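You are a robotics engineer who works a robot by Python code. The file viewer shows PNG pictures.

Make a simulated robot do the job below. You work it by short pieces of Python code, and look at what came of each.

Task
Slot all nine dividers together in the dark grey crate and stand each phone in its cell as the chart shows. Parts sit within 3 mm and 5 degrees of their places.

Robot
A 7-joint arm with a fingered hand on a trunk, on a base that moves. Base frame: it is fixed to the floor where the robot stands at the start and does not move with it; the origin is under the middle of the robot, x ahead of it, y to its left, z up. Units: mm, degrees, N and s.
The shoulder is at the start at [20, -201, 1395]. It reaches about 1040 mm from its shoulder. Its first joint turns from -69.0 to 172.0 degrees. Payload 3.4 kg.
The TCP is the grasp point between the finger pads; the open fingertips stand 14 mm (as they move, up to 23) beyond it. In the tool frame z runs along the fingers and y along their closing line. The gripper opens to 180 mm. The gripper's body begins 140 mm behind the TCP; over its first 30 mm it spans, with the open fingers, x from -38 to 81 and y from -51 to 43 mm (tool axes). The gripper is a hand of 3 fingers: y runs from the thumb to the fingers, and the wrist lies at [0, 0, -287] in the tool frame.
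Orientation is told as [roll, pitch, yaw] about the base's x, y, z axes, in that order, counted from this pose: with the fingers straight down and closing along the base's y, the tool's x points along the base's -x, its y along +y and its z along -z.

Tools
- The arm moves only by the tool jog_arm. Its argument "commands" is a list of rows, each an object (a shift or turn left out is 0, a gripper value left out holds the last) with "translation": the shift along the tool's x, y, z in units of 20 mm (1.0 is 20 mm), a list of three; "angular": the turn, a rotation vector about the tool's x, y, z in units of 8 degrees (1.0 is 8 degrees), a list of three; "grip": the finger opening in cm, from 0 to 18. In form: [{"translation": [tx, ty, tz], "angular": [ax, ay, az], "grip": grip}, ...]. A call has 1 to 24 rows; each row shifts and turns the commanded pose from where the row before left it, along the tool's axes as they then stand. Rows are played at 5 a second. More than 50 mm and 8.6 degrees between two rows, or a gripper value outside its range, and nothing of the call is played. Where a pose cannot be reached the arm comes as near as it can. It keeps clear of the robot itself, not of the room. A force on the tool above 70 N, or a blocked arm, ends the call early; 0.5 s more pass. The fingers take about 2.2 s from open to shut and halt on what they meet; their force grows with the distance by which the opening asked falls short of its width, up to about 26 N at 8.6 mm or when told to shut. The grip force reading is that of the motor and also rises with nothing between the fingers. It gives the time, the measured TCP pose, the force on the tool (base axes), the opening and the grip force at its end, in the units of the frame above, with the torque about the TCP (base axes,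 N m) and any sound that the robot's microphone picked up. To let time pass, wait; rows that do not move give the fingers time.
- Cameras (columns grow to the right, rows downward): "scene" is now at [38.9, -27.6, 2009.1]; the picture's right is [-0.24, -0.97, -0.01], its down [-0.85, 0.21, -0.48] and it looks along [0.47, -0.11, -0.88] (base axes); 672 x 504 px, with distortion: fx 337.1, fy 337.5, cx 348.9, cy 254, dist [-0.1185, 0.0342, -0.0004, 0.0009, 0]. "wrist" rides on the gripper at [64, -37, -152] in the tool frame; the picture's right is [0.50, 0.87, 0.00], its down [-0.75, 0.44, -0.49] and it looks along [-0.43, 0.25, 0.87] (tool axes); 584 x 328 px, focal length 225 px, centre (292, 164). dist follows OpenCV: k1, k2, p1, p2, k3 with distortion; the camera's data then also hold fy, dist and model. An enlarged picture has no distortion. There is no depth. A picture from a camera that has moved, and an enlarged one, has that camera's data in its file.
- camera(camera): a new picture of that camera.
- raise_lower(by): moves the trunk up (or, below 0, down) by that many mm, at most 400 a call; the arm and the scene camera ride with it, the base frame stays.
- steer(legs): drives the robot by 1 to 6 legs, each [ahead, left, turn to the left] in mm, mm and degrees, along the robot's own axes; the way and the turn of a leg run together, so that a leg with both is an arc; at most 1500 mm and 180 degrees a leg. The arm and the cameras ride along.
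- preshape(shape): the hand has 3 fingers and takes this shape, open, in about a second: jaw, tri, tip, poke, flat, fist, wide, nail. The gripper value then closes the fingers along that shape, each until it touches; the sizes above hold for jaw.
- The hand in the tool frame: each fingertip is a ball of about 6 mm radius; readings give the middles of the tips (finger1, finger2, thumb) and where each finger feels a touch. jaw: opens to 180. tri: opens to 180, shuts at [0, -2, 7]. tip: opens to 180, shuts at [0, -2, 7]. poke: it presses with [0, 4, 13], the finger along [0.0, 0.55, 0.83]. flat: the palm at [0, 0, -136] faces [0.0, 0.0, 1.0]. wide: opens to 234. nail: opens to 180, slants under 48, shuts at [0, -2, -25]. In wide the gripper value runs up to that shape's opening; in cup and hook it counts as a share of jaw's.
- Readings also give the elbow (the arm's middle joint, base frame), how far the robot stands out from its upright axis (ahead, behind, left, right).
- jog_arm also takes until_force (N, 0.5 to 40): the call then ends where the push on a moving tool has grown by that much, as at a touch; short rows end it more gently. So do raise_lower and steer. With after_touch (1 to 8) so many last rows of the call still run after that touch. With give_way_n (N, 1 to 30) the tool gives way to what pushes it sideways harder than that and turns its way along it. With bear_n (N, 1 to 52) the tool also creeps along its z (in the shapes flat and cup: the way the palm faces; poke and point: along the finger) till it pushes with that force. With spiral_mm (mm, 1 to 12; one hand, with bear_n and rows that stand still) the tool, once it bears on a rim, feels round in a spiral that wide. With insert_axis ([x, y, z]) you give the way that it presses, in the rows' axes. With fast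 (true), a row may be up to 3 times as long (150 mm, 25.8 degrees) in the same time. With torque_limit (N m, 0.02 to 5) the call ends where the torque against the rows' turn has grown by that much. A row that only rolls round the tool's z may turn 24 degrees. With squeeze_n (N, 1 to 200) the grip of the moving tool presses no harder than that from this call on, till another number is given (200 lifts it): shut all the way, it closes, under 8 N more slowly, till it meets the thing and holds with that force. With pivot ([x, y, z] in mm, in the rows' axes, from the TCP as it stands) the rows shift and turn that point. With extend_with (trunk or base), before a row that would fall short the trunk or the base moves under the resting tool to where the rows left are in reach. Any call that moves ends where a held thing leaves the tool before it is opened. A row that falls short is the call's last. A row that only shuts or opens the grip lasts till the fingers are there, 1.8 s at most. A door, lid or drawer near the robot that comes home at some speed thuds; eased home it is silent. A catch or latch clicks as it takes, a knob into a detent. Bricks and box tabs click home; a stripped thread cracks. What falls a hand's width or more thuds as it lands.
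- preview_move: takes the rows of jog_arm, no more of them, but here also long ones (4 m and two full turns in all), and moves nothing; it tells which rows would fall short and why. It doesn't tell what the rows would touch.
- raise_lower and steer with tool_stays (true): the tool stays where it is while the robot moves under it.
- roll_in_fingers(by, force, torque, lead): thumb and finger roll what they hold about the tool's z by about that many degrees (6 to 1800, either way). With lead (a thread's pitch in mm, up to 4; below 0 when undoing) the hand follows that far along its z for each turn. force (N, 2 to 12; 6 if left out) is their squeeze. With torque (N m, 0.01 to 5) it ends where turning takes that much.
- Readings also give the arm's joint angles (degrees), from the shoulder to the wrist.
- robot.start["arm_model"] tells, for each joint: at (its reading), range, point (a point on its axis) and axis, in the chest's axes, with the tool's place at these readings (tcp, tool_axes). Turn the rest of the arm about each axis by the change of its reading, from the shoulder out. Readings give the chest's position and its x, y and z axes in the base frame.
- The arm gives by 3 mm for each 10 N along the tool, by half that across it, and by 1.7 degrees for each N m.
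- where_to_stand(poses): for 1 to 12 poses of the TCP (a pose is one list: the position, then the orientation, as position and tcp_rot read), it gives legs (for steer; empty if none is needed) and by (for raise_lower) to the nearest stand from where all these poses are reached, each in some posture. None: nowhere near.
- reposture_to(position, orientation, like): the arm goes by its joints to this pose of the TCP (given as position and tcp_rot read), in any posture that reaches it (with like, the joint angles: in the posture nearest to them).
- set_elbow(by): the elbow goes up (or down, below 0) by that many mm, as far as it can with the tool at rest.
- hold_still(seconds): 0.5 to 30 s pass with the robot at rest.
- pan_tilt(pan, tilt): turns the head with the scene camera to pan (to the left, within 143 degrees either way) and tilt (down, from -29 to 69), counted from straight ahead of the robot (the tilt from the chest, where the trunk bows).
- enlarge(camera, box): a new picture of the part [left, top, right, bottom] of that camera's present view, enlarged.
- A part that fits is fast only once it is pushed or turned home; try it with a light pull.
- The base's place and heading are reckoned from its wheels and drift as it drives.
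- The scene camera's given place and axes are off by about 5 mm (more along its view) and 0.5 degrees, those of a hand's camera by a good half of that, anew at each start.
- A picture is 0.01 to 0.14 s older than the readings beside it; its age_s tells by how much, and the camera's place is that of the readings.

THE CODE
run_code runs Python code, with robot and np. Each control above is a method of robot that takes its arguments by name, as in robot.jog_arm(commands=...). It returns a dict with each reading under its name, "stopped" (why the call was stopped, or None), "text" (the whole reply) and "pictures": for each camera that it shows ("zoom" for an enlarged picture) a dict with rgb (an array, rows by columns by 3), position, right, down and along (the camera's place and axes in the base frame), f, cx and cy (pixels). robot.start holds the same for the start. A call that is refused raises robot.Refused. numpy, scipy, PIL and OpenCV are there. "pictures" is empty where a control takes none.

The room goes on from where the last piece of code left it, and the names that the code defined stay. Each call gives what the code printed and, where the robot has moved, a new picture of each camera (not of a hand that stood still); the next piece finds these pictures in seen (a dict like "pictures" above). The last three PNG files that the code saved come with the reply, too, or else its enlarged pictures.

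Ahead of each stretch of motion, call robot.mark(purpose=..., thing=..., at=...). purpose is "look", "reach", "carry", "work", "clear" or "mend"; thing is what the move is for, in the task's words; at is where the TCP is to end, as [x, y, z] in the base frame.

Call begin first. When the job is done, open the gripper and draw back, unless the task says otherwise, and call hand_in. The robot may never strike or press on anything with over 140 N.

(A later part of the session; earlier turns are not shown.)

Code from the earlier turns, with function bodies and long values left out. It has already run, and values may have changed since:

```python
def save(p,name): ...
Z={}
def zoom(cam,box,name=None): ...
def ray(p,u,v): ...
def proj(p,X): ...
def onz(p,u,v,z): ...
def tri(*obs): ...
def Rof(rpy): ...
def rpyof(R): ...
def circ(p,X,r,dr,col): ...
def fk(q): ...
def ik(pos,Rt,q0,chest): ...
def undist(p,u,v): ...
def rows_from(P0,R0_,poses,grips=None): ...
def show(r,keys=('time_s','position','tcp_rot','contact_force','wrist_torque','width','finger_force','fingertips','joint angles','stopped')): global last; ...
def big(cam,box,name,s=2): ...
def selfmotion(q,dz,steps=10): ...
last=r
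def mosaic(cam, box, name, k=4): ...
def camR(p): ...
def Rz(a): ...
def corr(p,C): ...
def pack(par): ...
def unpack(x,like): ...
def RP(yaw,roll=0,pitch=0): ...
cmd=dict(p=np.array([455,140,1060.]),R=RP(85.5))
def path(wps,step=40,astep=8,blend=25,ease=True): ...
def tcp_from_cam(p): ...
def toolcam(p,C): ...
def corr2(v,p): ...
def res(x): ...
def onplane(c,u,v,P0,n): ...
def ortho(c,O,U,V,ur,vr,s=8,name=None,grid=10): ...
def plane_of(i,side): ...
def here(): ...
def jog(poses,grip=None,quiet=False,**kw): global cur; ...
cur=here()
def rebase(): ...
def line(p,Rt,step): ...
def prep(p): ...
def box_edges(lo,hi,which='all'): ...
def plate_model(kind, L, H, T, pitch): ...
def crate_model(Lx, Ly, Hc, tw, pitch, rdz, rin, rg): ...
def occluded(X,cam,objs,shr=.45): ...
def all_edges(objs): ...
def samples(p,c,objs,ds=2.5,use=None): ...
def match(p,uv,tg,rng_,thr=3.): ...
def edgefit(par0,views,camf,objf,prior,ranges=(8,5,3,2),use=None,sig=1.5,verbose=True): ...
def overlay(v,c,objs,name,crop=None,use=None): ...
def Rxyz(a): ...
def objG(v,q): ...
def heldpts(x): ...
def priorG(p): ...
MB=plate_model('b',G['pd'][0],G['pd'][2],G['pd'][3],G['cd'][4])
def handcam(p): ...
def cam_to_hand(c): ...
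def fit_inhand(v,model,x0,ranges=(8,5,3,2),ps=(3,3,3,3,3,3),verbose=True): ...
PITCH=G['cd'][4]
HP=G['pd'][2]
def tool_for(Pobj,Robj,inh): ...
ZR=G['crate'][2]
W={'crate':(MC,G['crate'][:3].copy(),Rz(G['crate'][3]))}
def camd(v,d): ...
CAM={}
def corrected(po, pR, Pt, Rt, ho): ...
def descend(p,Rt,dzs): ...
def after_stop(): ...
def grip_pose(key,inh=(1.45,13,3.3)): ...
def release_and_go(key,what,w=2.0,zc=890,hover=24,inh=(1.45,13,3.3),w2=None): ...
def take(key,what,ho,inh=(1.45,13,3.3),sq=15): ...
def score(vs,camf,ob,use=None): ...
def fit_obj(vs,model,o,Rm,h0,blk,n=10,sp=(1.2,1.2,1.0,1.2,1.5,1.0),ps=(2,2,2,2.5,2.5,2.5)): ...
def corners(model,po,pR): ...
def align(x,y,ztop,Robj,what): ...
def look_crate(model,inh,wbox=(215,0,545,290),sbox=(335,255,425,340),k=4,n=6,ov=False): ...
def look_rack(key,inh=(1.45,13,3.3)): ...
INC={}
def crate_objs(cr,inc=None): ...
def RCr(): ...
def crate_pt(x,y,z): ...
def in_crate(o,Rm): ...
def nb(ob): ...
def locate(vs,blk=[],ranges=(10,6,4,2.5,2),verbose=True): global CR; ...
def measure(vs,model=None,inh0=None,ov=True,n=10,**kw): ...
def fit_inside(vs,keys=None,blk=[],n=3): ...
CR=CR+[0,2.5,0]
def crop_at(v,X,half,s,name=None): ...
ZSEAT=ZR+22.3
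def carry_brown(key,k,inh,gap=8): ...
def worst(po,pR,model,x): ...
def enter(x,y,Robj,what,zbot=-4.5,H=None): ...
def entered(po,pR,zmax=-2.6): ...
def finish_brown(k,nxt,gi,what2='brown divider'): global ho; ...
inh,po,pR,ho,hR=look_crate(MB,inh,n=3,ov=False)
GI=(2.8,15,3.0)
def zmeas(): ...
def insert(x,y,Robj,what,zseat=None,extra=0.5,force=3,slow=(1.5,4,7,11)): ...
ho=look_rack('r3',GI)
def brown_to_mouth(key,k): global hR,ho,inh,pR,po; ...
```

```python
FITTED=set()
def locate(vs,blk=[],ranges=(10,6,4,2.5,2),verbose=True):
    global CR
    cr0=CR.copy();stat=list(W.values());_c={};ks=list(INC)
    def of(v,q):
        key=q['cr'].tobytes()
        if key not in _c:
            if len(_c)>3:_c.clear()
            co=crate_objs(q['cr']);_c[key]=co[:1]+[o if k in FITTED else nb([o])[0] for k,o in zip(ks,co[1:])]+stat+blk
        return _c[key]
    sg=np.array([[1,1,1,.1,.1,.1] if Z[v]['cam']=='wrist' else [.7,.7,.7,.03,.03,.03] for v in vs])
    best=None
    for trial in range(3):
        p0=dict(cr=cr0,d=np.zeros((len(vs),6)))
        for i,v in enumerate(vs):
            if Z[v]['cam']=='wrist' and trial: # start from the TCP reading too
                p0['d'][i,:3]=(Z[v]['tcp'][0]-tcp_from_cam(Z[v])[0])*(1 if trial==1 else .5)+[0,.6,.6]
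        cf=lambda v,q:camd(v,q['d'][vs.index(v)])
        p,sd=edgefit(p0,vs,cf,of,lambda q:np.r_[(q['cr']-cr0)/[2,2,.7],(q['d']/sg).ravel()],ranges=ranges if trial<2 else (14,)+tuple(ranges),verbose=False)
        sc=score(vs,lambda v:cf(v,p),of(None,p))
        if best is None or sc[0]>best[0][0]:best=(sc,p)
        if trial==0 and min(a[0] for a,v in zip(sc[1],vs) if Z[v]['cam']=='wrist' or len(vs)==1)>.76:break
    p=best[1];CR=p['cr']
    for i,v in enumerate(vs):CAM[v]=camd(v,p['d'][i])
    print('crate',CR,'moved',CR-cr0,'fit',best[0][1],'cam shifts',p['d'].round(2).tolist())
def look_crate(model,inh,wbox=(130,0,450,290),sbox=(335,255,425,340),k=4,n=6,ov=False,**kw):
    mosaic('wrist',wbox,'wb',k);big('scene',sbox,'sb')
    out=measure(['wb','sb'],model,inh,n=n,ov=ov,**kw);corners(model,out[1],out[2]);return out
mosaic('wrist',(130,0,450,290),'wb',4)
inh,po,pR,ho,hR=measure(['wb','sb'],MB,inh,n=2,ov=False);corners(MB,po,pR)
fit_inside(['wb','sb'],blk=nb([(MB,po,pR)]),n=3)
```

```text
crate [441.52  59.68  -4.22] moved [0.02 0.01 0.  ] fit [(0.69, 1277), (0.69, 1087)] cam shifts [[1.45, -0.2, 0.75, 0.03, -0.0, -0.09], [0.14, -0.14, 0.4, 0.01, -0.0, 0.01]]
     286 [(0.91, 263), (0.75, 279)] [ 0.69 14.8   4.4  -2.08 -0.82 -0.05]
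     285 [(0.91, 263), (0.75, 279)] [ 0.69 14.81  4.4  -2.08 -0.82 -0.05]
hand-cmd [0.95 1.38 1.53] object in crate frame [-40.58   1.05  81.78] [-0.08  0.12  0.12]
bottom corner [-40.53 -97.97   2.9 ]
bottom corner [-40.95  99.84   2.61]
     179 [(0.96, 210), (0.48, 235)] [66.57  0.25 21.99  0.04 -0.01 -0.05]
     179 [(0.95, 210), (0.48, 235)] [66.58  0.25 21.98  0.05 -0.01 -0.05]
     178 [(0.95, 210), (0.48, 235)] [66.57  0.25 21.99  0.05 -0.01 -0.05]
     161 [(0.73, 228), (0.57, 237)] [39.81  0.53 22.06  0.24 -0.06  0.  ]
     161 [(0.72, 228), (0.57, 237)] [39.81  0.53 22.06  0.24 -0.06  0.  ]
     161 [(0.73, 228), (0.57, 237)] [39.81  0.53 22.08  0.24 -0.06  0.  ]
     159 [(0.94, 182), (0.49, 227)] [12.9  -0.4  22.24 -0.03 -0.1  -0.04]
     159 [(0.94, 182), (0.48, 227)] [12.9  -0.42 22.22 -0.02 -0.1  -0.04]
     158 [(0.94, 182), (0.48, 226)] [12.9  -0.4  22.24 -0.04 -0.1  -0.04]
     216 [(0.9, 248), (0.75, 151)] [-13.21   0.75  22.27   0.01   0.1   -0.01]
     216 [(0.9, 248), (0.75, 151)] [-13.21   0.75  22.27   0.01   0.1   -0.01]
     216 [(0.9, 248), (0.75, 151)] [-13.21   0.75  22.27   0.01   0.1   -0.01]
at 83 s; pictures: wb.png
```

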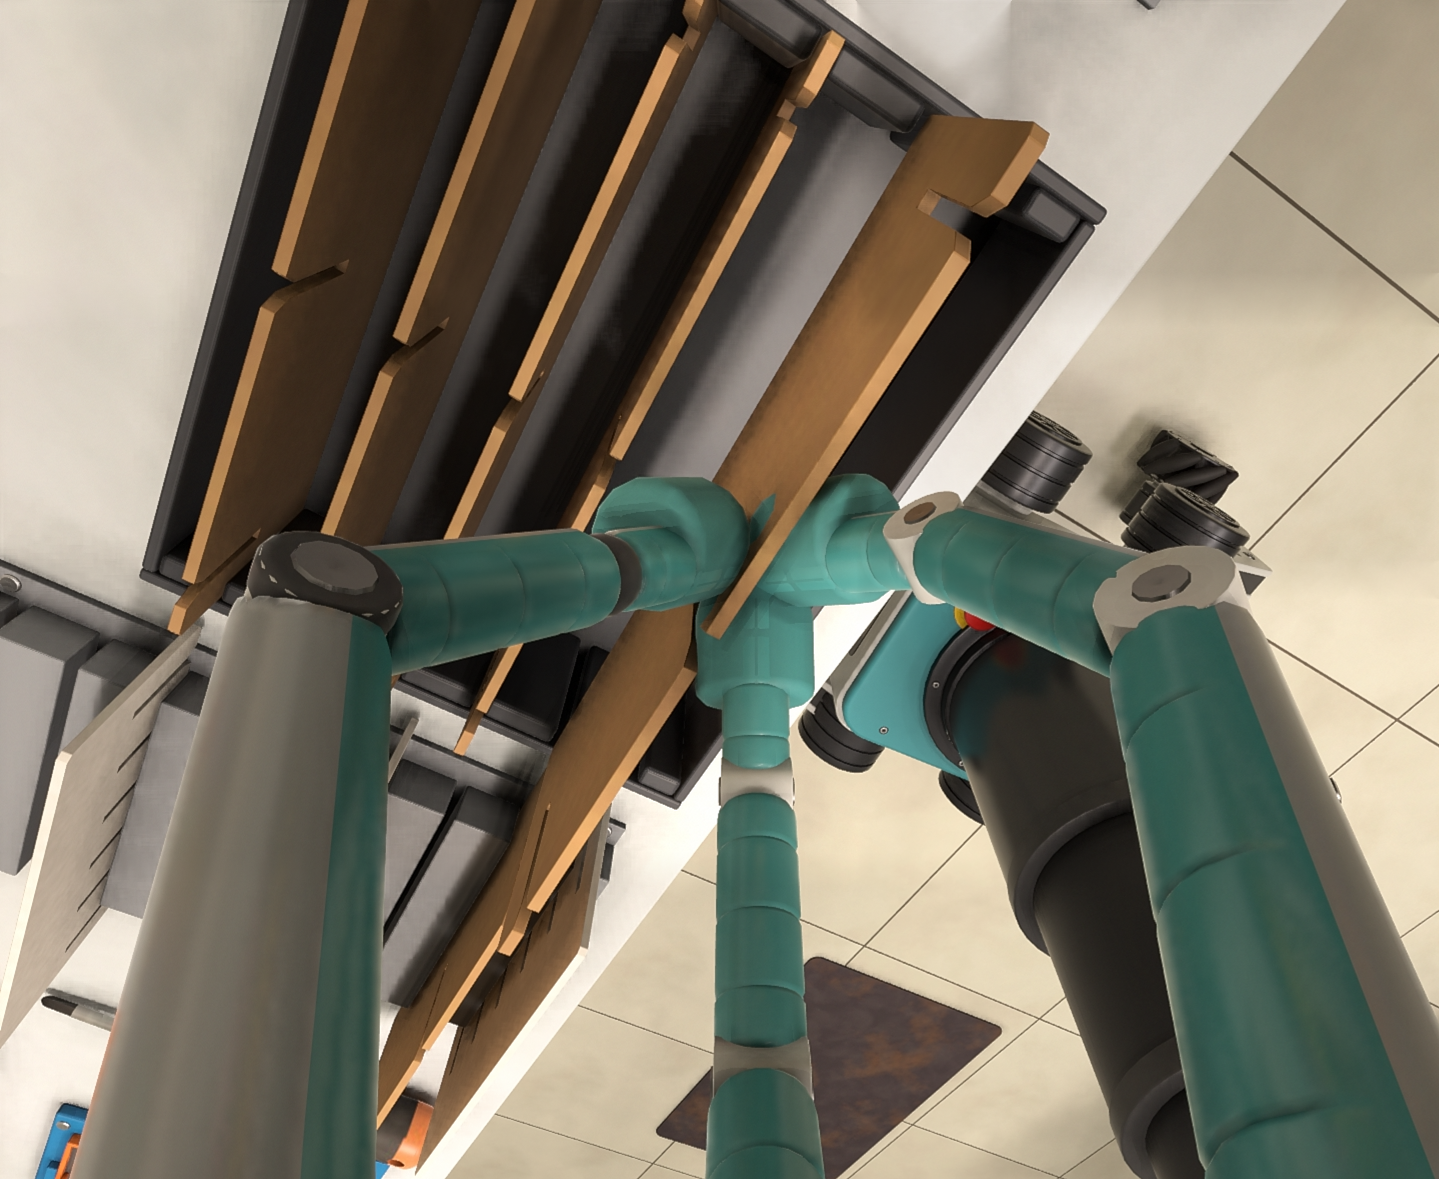

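```python
FITTED|={'c5','c4','c3','c2'}
enter(-1.5*PITCH-.15,0.2,RCr(),'brown divider')
inh,po,pR,ho,hR=look_crate(MB,inh,n=3,ov=False)
GI=(2.5,15,3.0)
if entered(po,pR): finish_brown(1,'r2',GI)
```

```text
{'time_s': 84.8, 'position': [398.9, 46.4, 896.6], 'tcp_rot': [0.9, -2.0, 85.9], 'contact_force': [-0.2, -2.9, 1.5], 'wrist_torque': [0.01, 0.02, -0.03], 'width': 1.1, 'finger_force': 15.2, 'fingertips': [[3.8, 3.7, 6.8], [-3.7, 3.6, 7.5], [0.0, -5.7, 6.9]], 'stopped': "stopped in row 5: the force on the tool changed by as much as was asked; the commanded pose now lies on the row's line, as far along as the tool got"}
  >> ['touch: [-, -, [0.8, -2.9, 7.4]]', "joints allow a turn about the tool's z of: [150.0, -230.0]", "stopped in row 5: the force on the tool changed by as much as was asked; the commanded pose now lies on the row's line, as far along as the tool got"]
  cmd [398.53  46.93 894.38] [ 0.83 -2.17 85.79]  camTCP [398.28  47.84 896.46] [ 0.98 -2.07 85.97]
crate [441.52  59.7   -4.22] moved [ 0.    0.02 -0.  ] fit [(0.75, 2134), (0.63, 1956)] cam shifts [[0.41, 0.32, 0.45, -0.08, -0.05, -0.05], [0.3, -0.23, 0.19, 0.01, -0.0, 0.01]]
     284 [(0.92, 265), (0.74, 273)] [ 0.64 14.31  4.96 -0.66 -1.13 -0.2 ]
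     284 [(0.92, 265), (0.74, 273)] [ 0.64 14.31  4.96 -0.66 -1.13 -0.2 ]
     284 [(0.92, 265), (0.74, 273)] [ 0.64 14.31  4.96 -0.66 -1.13 -0.2 ]
hand-cmd [0.34 1.06 0.26] object in crate frame [-40.99  -0.68  75.92] [ 1.33 -0.2  -0.06]
bottom corner [-40.82 -97.73  -5.37]
bottom corner [-40.62 100.03  -0.79]
at 85 s; pictures: scene, wrist, wb.png, sb.png
```

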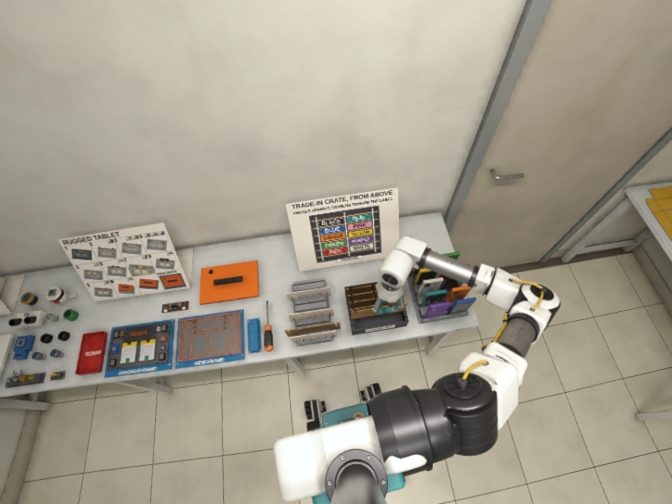

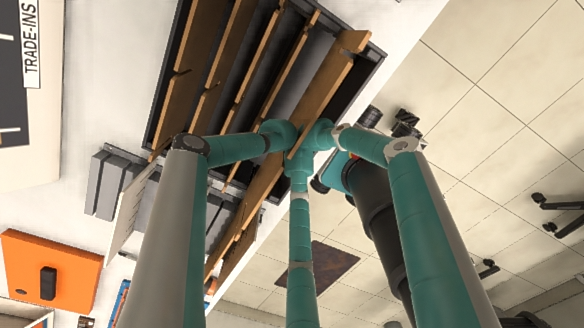

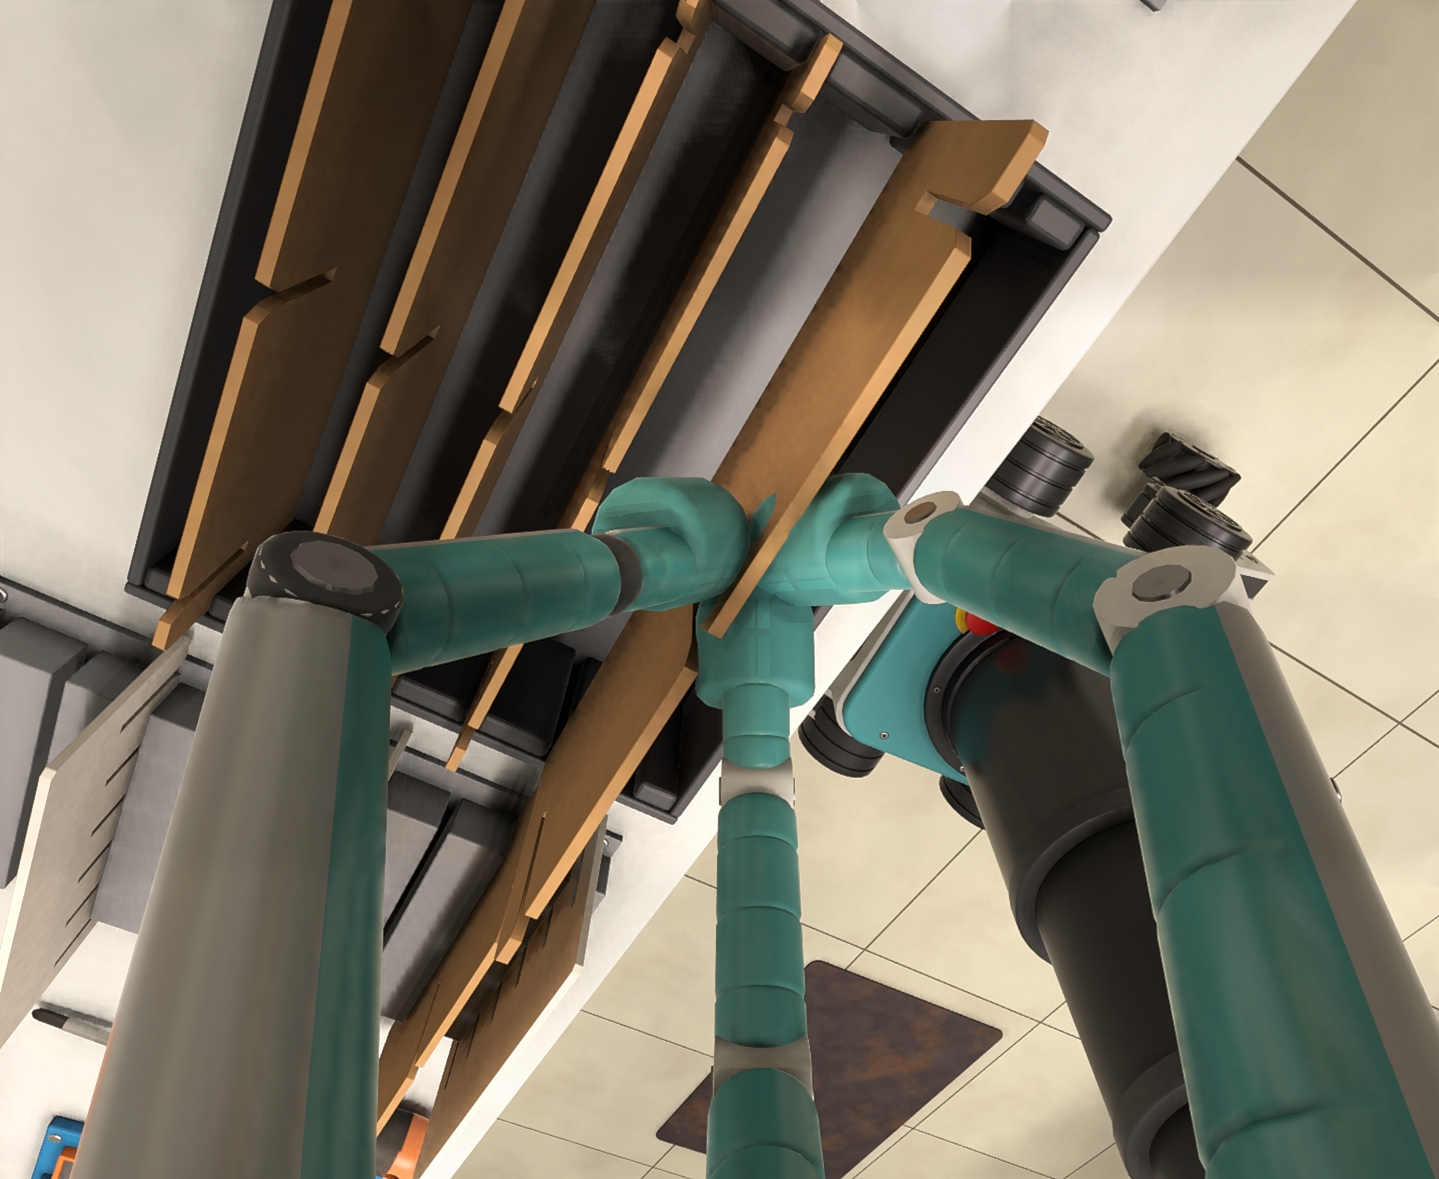

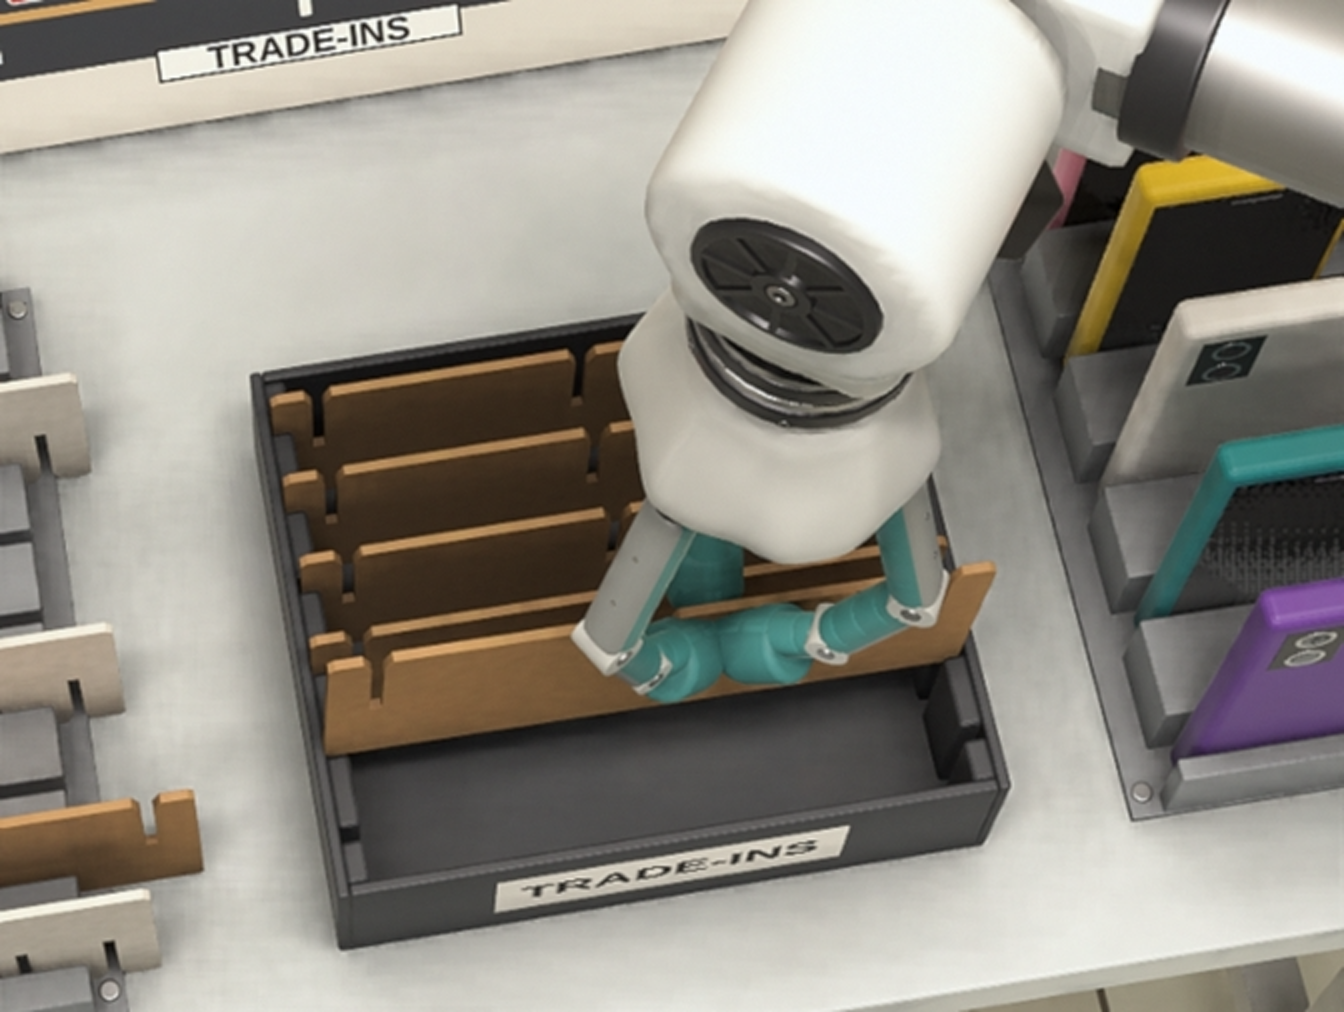

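```python
def hand_to(inh_,Pt,Rt):
    po_,pR_=ho+hR@inh_[:3],hR@Rxyz(inh_[3:]);return corrected(po_,pR_,Pt,Rt,ho)
ih=inh.copy();ih[1]=14.6;ih[3]=-1.4
p1,R1=hand_to(ih,crate_pt(-40.45,-0.2,ZR+HP-6),RCr());print(p1-cmd['p'],rpyof(R1))
robot.mark(purpose='mend',thing='brown divider',at=p1.round(1).tolist())
pa=cmd['p'].copy();Ra=cmd['R']
ps=[(pa+[0,-.8,.5],Ra)];cmd['p']=ps[0][0];ps+=line(p1,R1,1.0);cmd['p']=pa
r=jog(ps,until_force=4)
inh,po,pR,ho,hR=look_crate(MB,ih,n=4,ov=False)
if entered(po,pR): finish_brown(1,'r2',GI)
```

```text
[ 0.55  0.1  -2.76] [ 1.03 -1.59 85.85]
{'time_s': 86.2, 'position': [398.0, 46.7, 892.2], 'tcp_rot': [1.1, -1.6, 85.9], 'contact_force': [-0.1, -2.4, 1.6], 'wrist_torque': [-0.02, 0.0, 0.0], 'width': 1.1, 'finger_force': 14.7, 'fingertips': [[3.8, 3.7, 6.8], [-3.7, 3.6, 7.5], [0.0, -5.7, 6.9]], 'stopped': None}
  >> ['touch: [-, -, [0.4, -2.9, 6.8]]', "joints allow a turn about the tool's z of: [150.0, -230.0]"]
  cmd [399.08  47.03 893.77] [ 1.03 -1.59 85.85]  camTCP [398.66  47.29 893.79] [ 1.08 -1.53 85.92]
crate [441.41  60.47  -4.43] moved [-0.11  0.77 -0.21] fit [(0.75, 2115), (0.64, 1958)] cam shifts [[0.1, 0.46, 0.62, 0.01, -0.0, -0.03], [0.28, -0.26, 0.28, 0.01, 0.0, 0.01]]
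     280 [(0.92, 264), (0.72, 274)] [ 0.63 13.94  5.39  1.05 -1.23 -0.35]
     279 [(0.92, 264), (0.72, 274)] [ 0.63 13.94  5.39  1.05 -1.23 -0.35]
     279 [(0.92, 264), (0.72, 274)] [ 0.63 13.94  5.39  1.05 -1.24 -0.35]
hand-cmd [-0.28  0.78  0.65] object in crate frame [-40.86  -2.12  73.86] [ 2.59 -0.14 -0.02]
bottom corner [-40.69 -97.37  -9.54]
bottom corner [-40.63 100.25  -0.62]
at 86 s; pictures: scene, wrist, wb.png, sb.png
```

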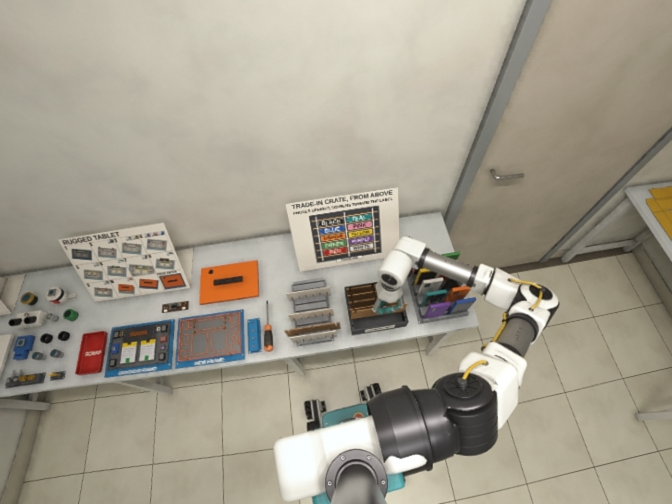

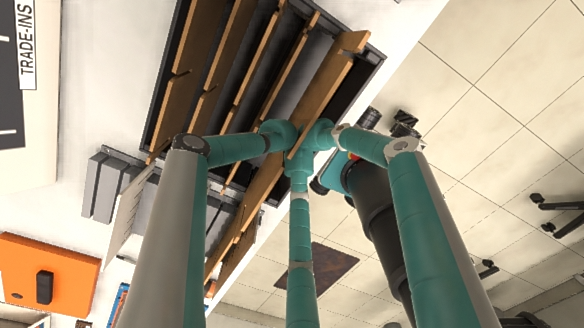

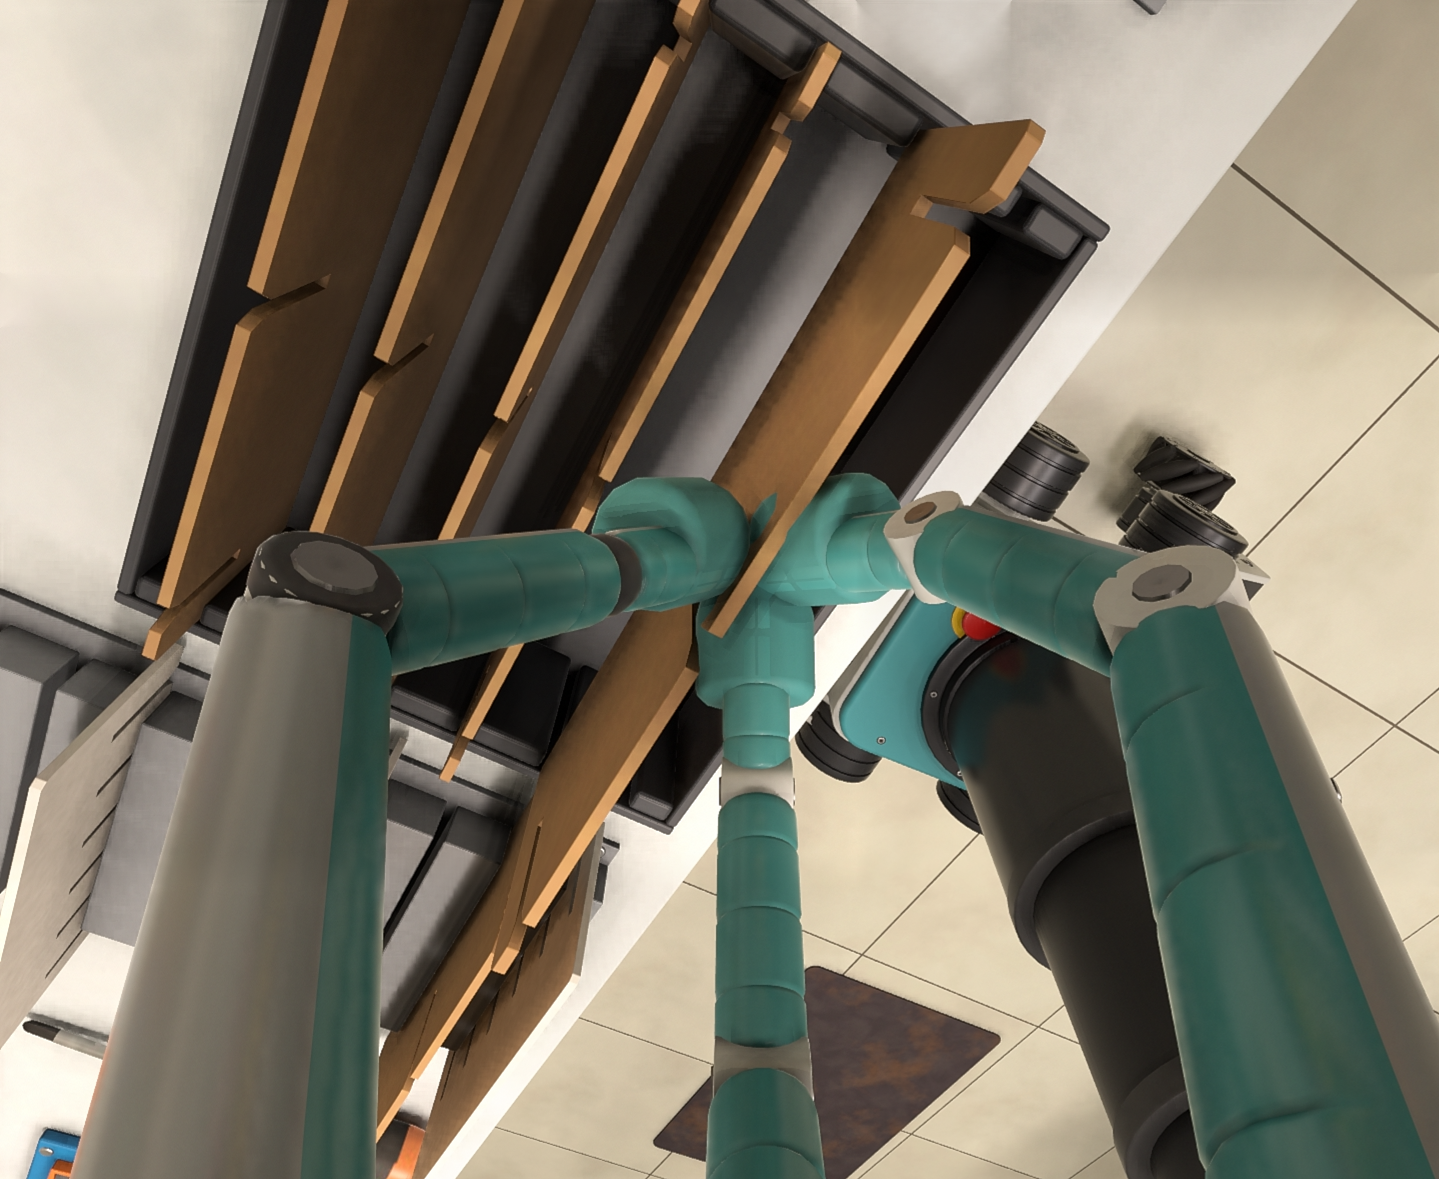

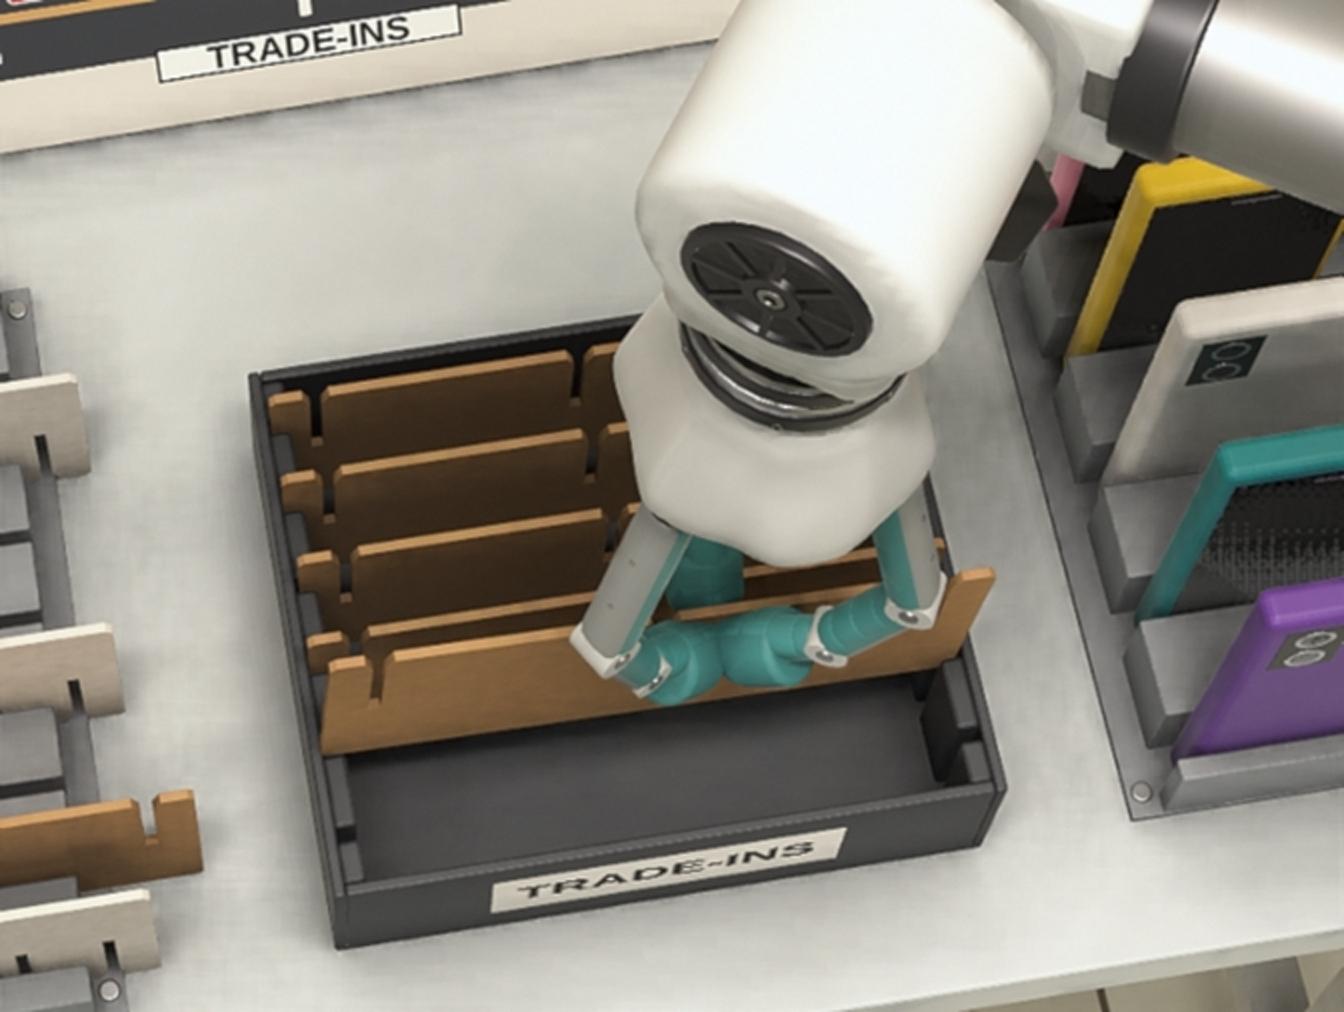

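```python
p1=cmd['p']+[0,0,3.5]
robot.mark(purpose='mend',thing='brown divider',at=p1.round(1).tolist())
r=jog(line(p1,cmd['R'],2))
ih=inh.copy();ih[3]-=1
inh,po,pR,ho,hR=look_crate(MB,ih,n=4,ov=False)
```

```text
{'time_s': 87.0, 'position': [398.0, 46.0, 896.0], 'tcp_rot': [1.1, -1.6, 85.9], 'contact_force': [0.0, -0.1, 0.5], 'wrist_torque': [0.01, 0.03, -0.03], 'width': 1.1, 'finger_force': 14.6, 'fingertips': [[3.8, 3.7, 6.8], [-3.7, 3.6, 7.5], [0.0, -5.7, 6.9]], 'stopped': None}
  >> ['touch: [-, -, [0.3, -3.5, 6.6]]', "joints allow a turn about the tool's z of: [150.0, -230.0]"]
  cmd [399.08  47.03 897.27] [ 1.03 -1.59 85.85]  camTCP [399.21  47.81 896.36] [ 1.08 -1.67 85.84]
crate [441.41  60.49  -4.44] moved [-0.01  0.02 -0.01] fit [(0.75, 2112), (0.63, 1953)] cam shifts [[-0.05, 0.91, 0.18, -0.09, -0.02, 0.09], [0.33, -0.19, 0.22, 0.02, 0.0, 0.0]]
     284 [(0.92, 261), (0.75, 274)] [ 0.66 14.39  5.02 -0.05 -1.05 -0.23]
     284 [(0.92, 261), (0.75, 274)] [ 0.66 14.39  5.02 -0.05 -1.05 -0.23]
     284 [(0.92, 261), (0.74, 274)] [ 0.66 14.39  5.03 -0.05 -1.05 -0.23]
hand-cmd [ 0.04  1.41 -0.85] object in crate frame [-40.57  -1.05  75.51] [1.54 0.   0.15]
bottom corner [-40.32 -97.8   -6.13]
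bottom corner [-40.85  99.94  -0.83]
at 87 s; pictures: scene, wrist, wb.png, sb.png
```

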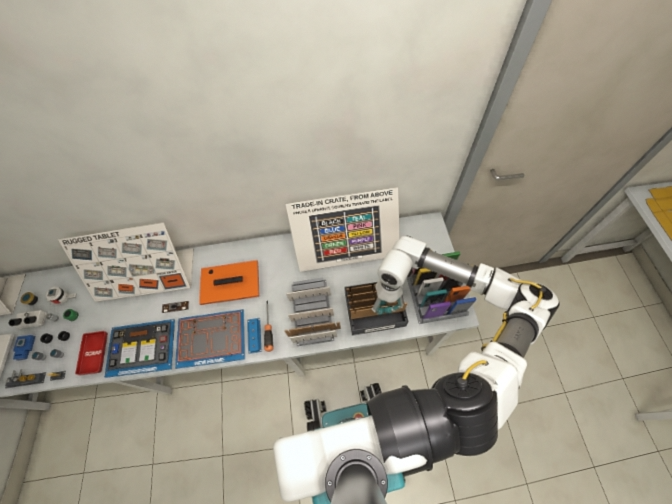

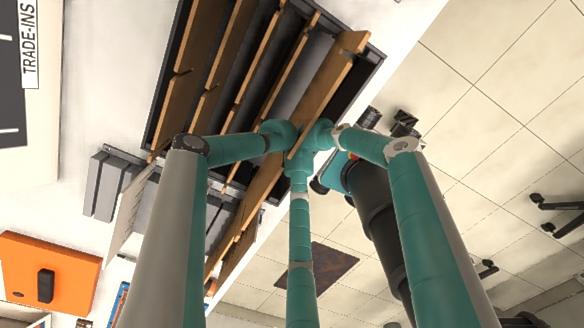

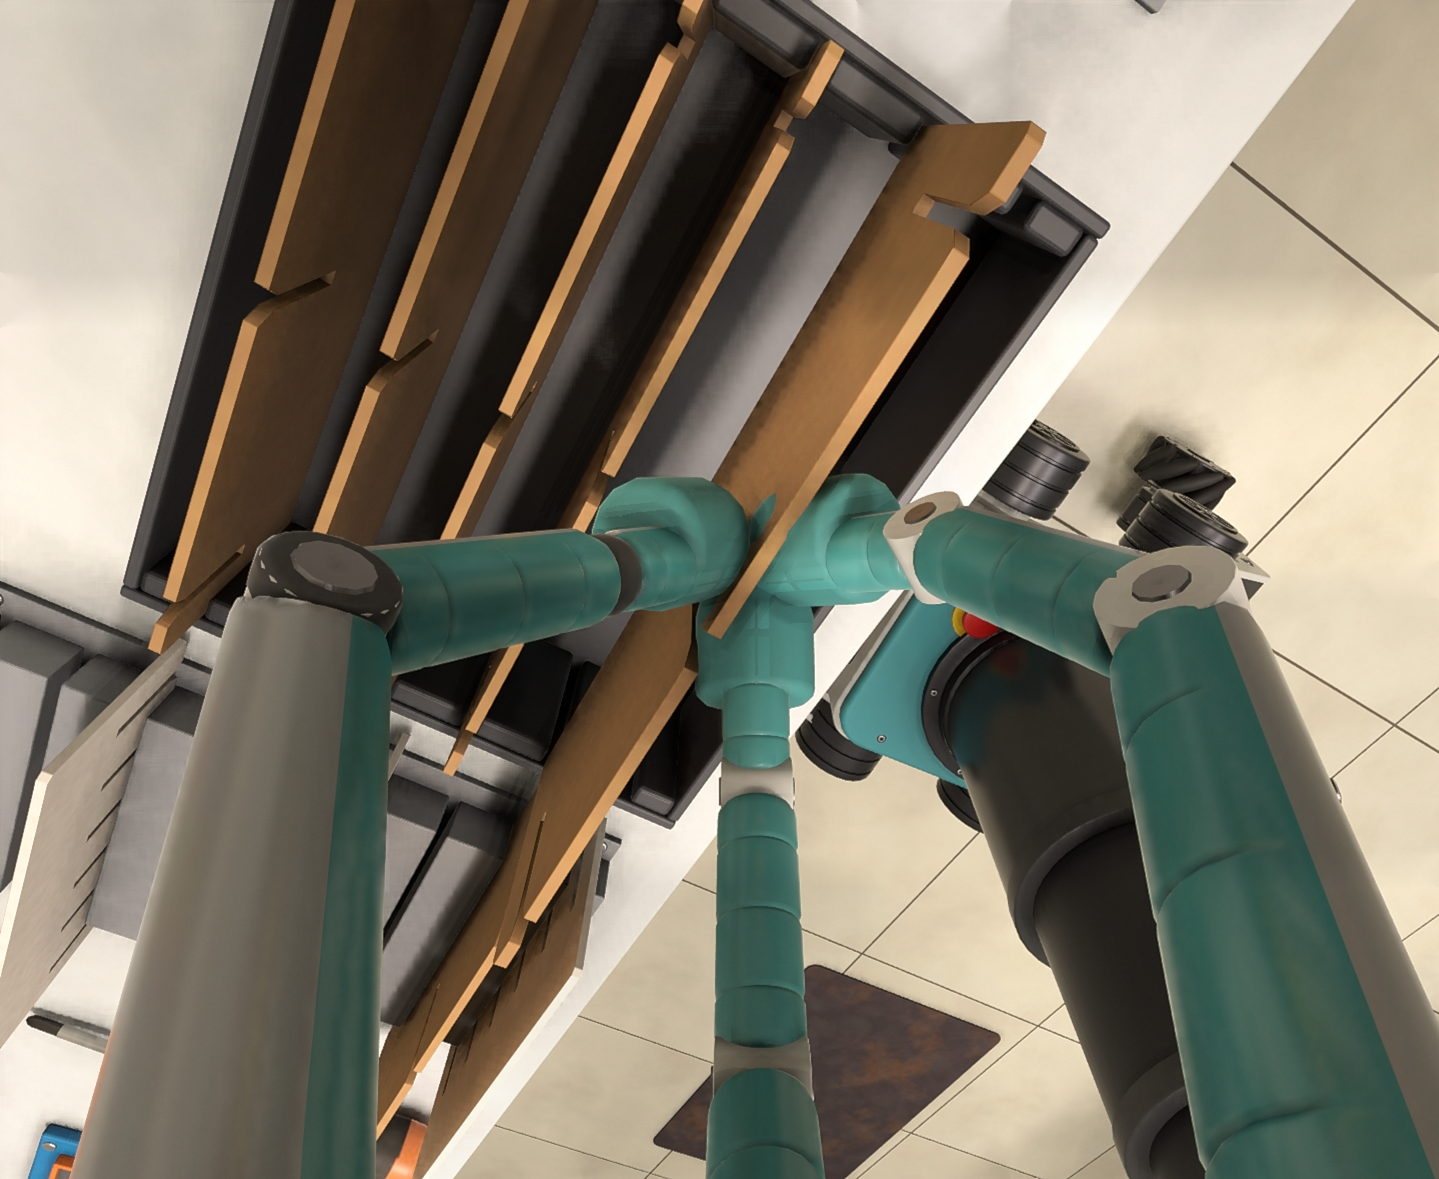

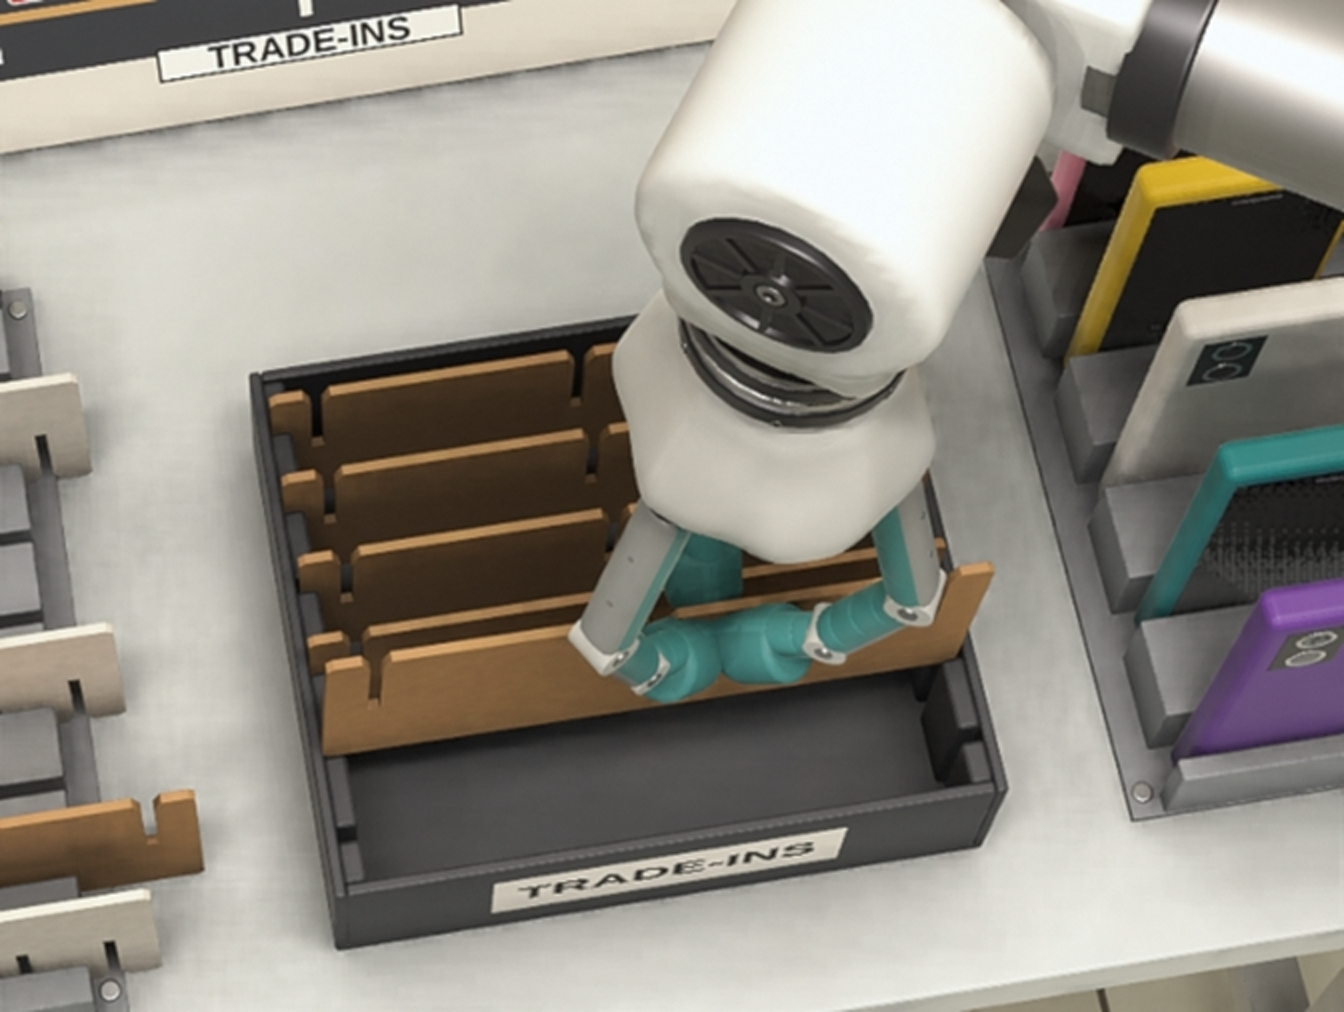

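```python
def bottom_target(po,pR,xr,xl,y,zr,zl,model=None):
    # object pose whose lower corners lie at (xr,.,zr) and (xl,.,zl), centred at y, upright
    model=model or MB;L=model[1][0][1][1];H=-model[1][0][0][2]
    Rt=RCr()@Rz(-np.degrees((xl-xr)/(2*L)))@Rxyz([np.degrees((zl-zr)/(2*L)),0,0])
    return crate_pt((xl+xr)/2,y,ZR+(zl+zr)/2)+Rt@[0,0,H],Rt
p1,R1=corrected(po,pR,*bottom_target(po,pR,-40.3,-40.2,0.3,-4.8,0.8),ho);print(p1-cmd['p'],rpyof(R1))
robot.mark(purpose='mend',thing='brown divider',at=p1.round(1).tolist())
r=jog(line(p1,R1,1.2))
inh,po,pR,ho,hR=look_crate(MB,inh,n=3,ov=False)
```

```text
[ 0.21 -0.9   1.45] [ 1.03 -1.67 85.67]
{'time_s': 87.7, 'position': [398.6, 46.1, 897.9], 'tcp_rot': [1.1, -1.6, 85.9], 'contact_force': [0.5, -0.3, 0.3], 'wrist_torque': [0.01, 0.02, 0.0], 'width': 1.1, 'finger_force': 15.5, 'fingertips': [[3.8, 3.7, 6.8], [-3.7, 3.6, 7.5], [0.0, -5.7, 6.9]], 'stopped': None}
  >> ['touch: [-, -, [0.2, -3.9, 7.4]]', "joints allow a turn about the tool's z of: [150.0, -230.0]"]
  cmd [399.29  46.13 898.73] [ 1.03 -1.67 85.67]  camTCP [398.81  45.58 899.39] [ 1.13 -1.59 85.87]
crate [441.41  60.49  -4.44] moved [0.01 0.   0.  ] fit [(0.75, 2119), (0.63, 1936)] cam shifts [[0.32, 2.1, -0.4, -0.03, -0.09, 0.05], [0.21, -0.22, 0.21, 0.01, 0.0, 0.0]]
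     288 [(0.91, 265), (0.76, 276)] [ 0.64 14.52  4.77 -0.81 -0.85 -0.05]
     287 [(0.9, 265), (0.76, 276)] [ 0.64 14.52  4.77 -0.82 -0.85 -0.05]
     84 [(0.31, 248), (0.59, 284)] [-1.1  15.16  9.82 -0.81  0.16 -0.03]
hand-cmd [0.01 1.43 0.17] object in crate frame [-40.35  -1.76  77.73] [0.74 0.2  0.32]
bottom corner [-40.08 -99.63  -2.57]
bottom corner [-41.18  98.16   0.01]
at 88 s; pictures: scene, wrist, wb.png, sb.png
```

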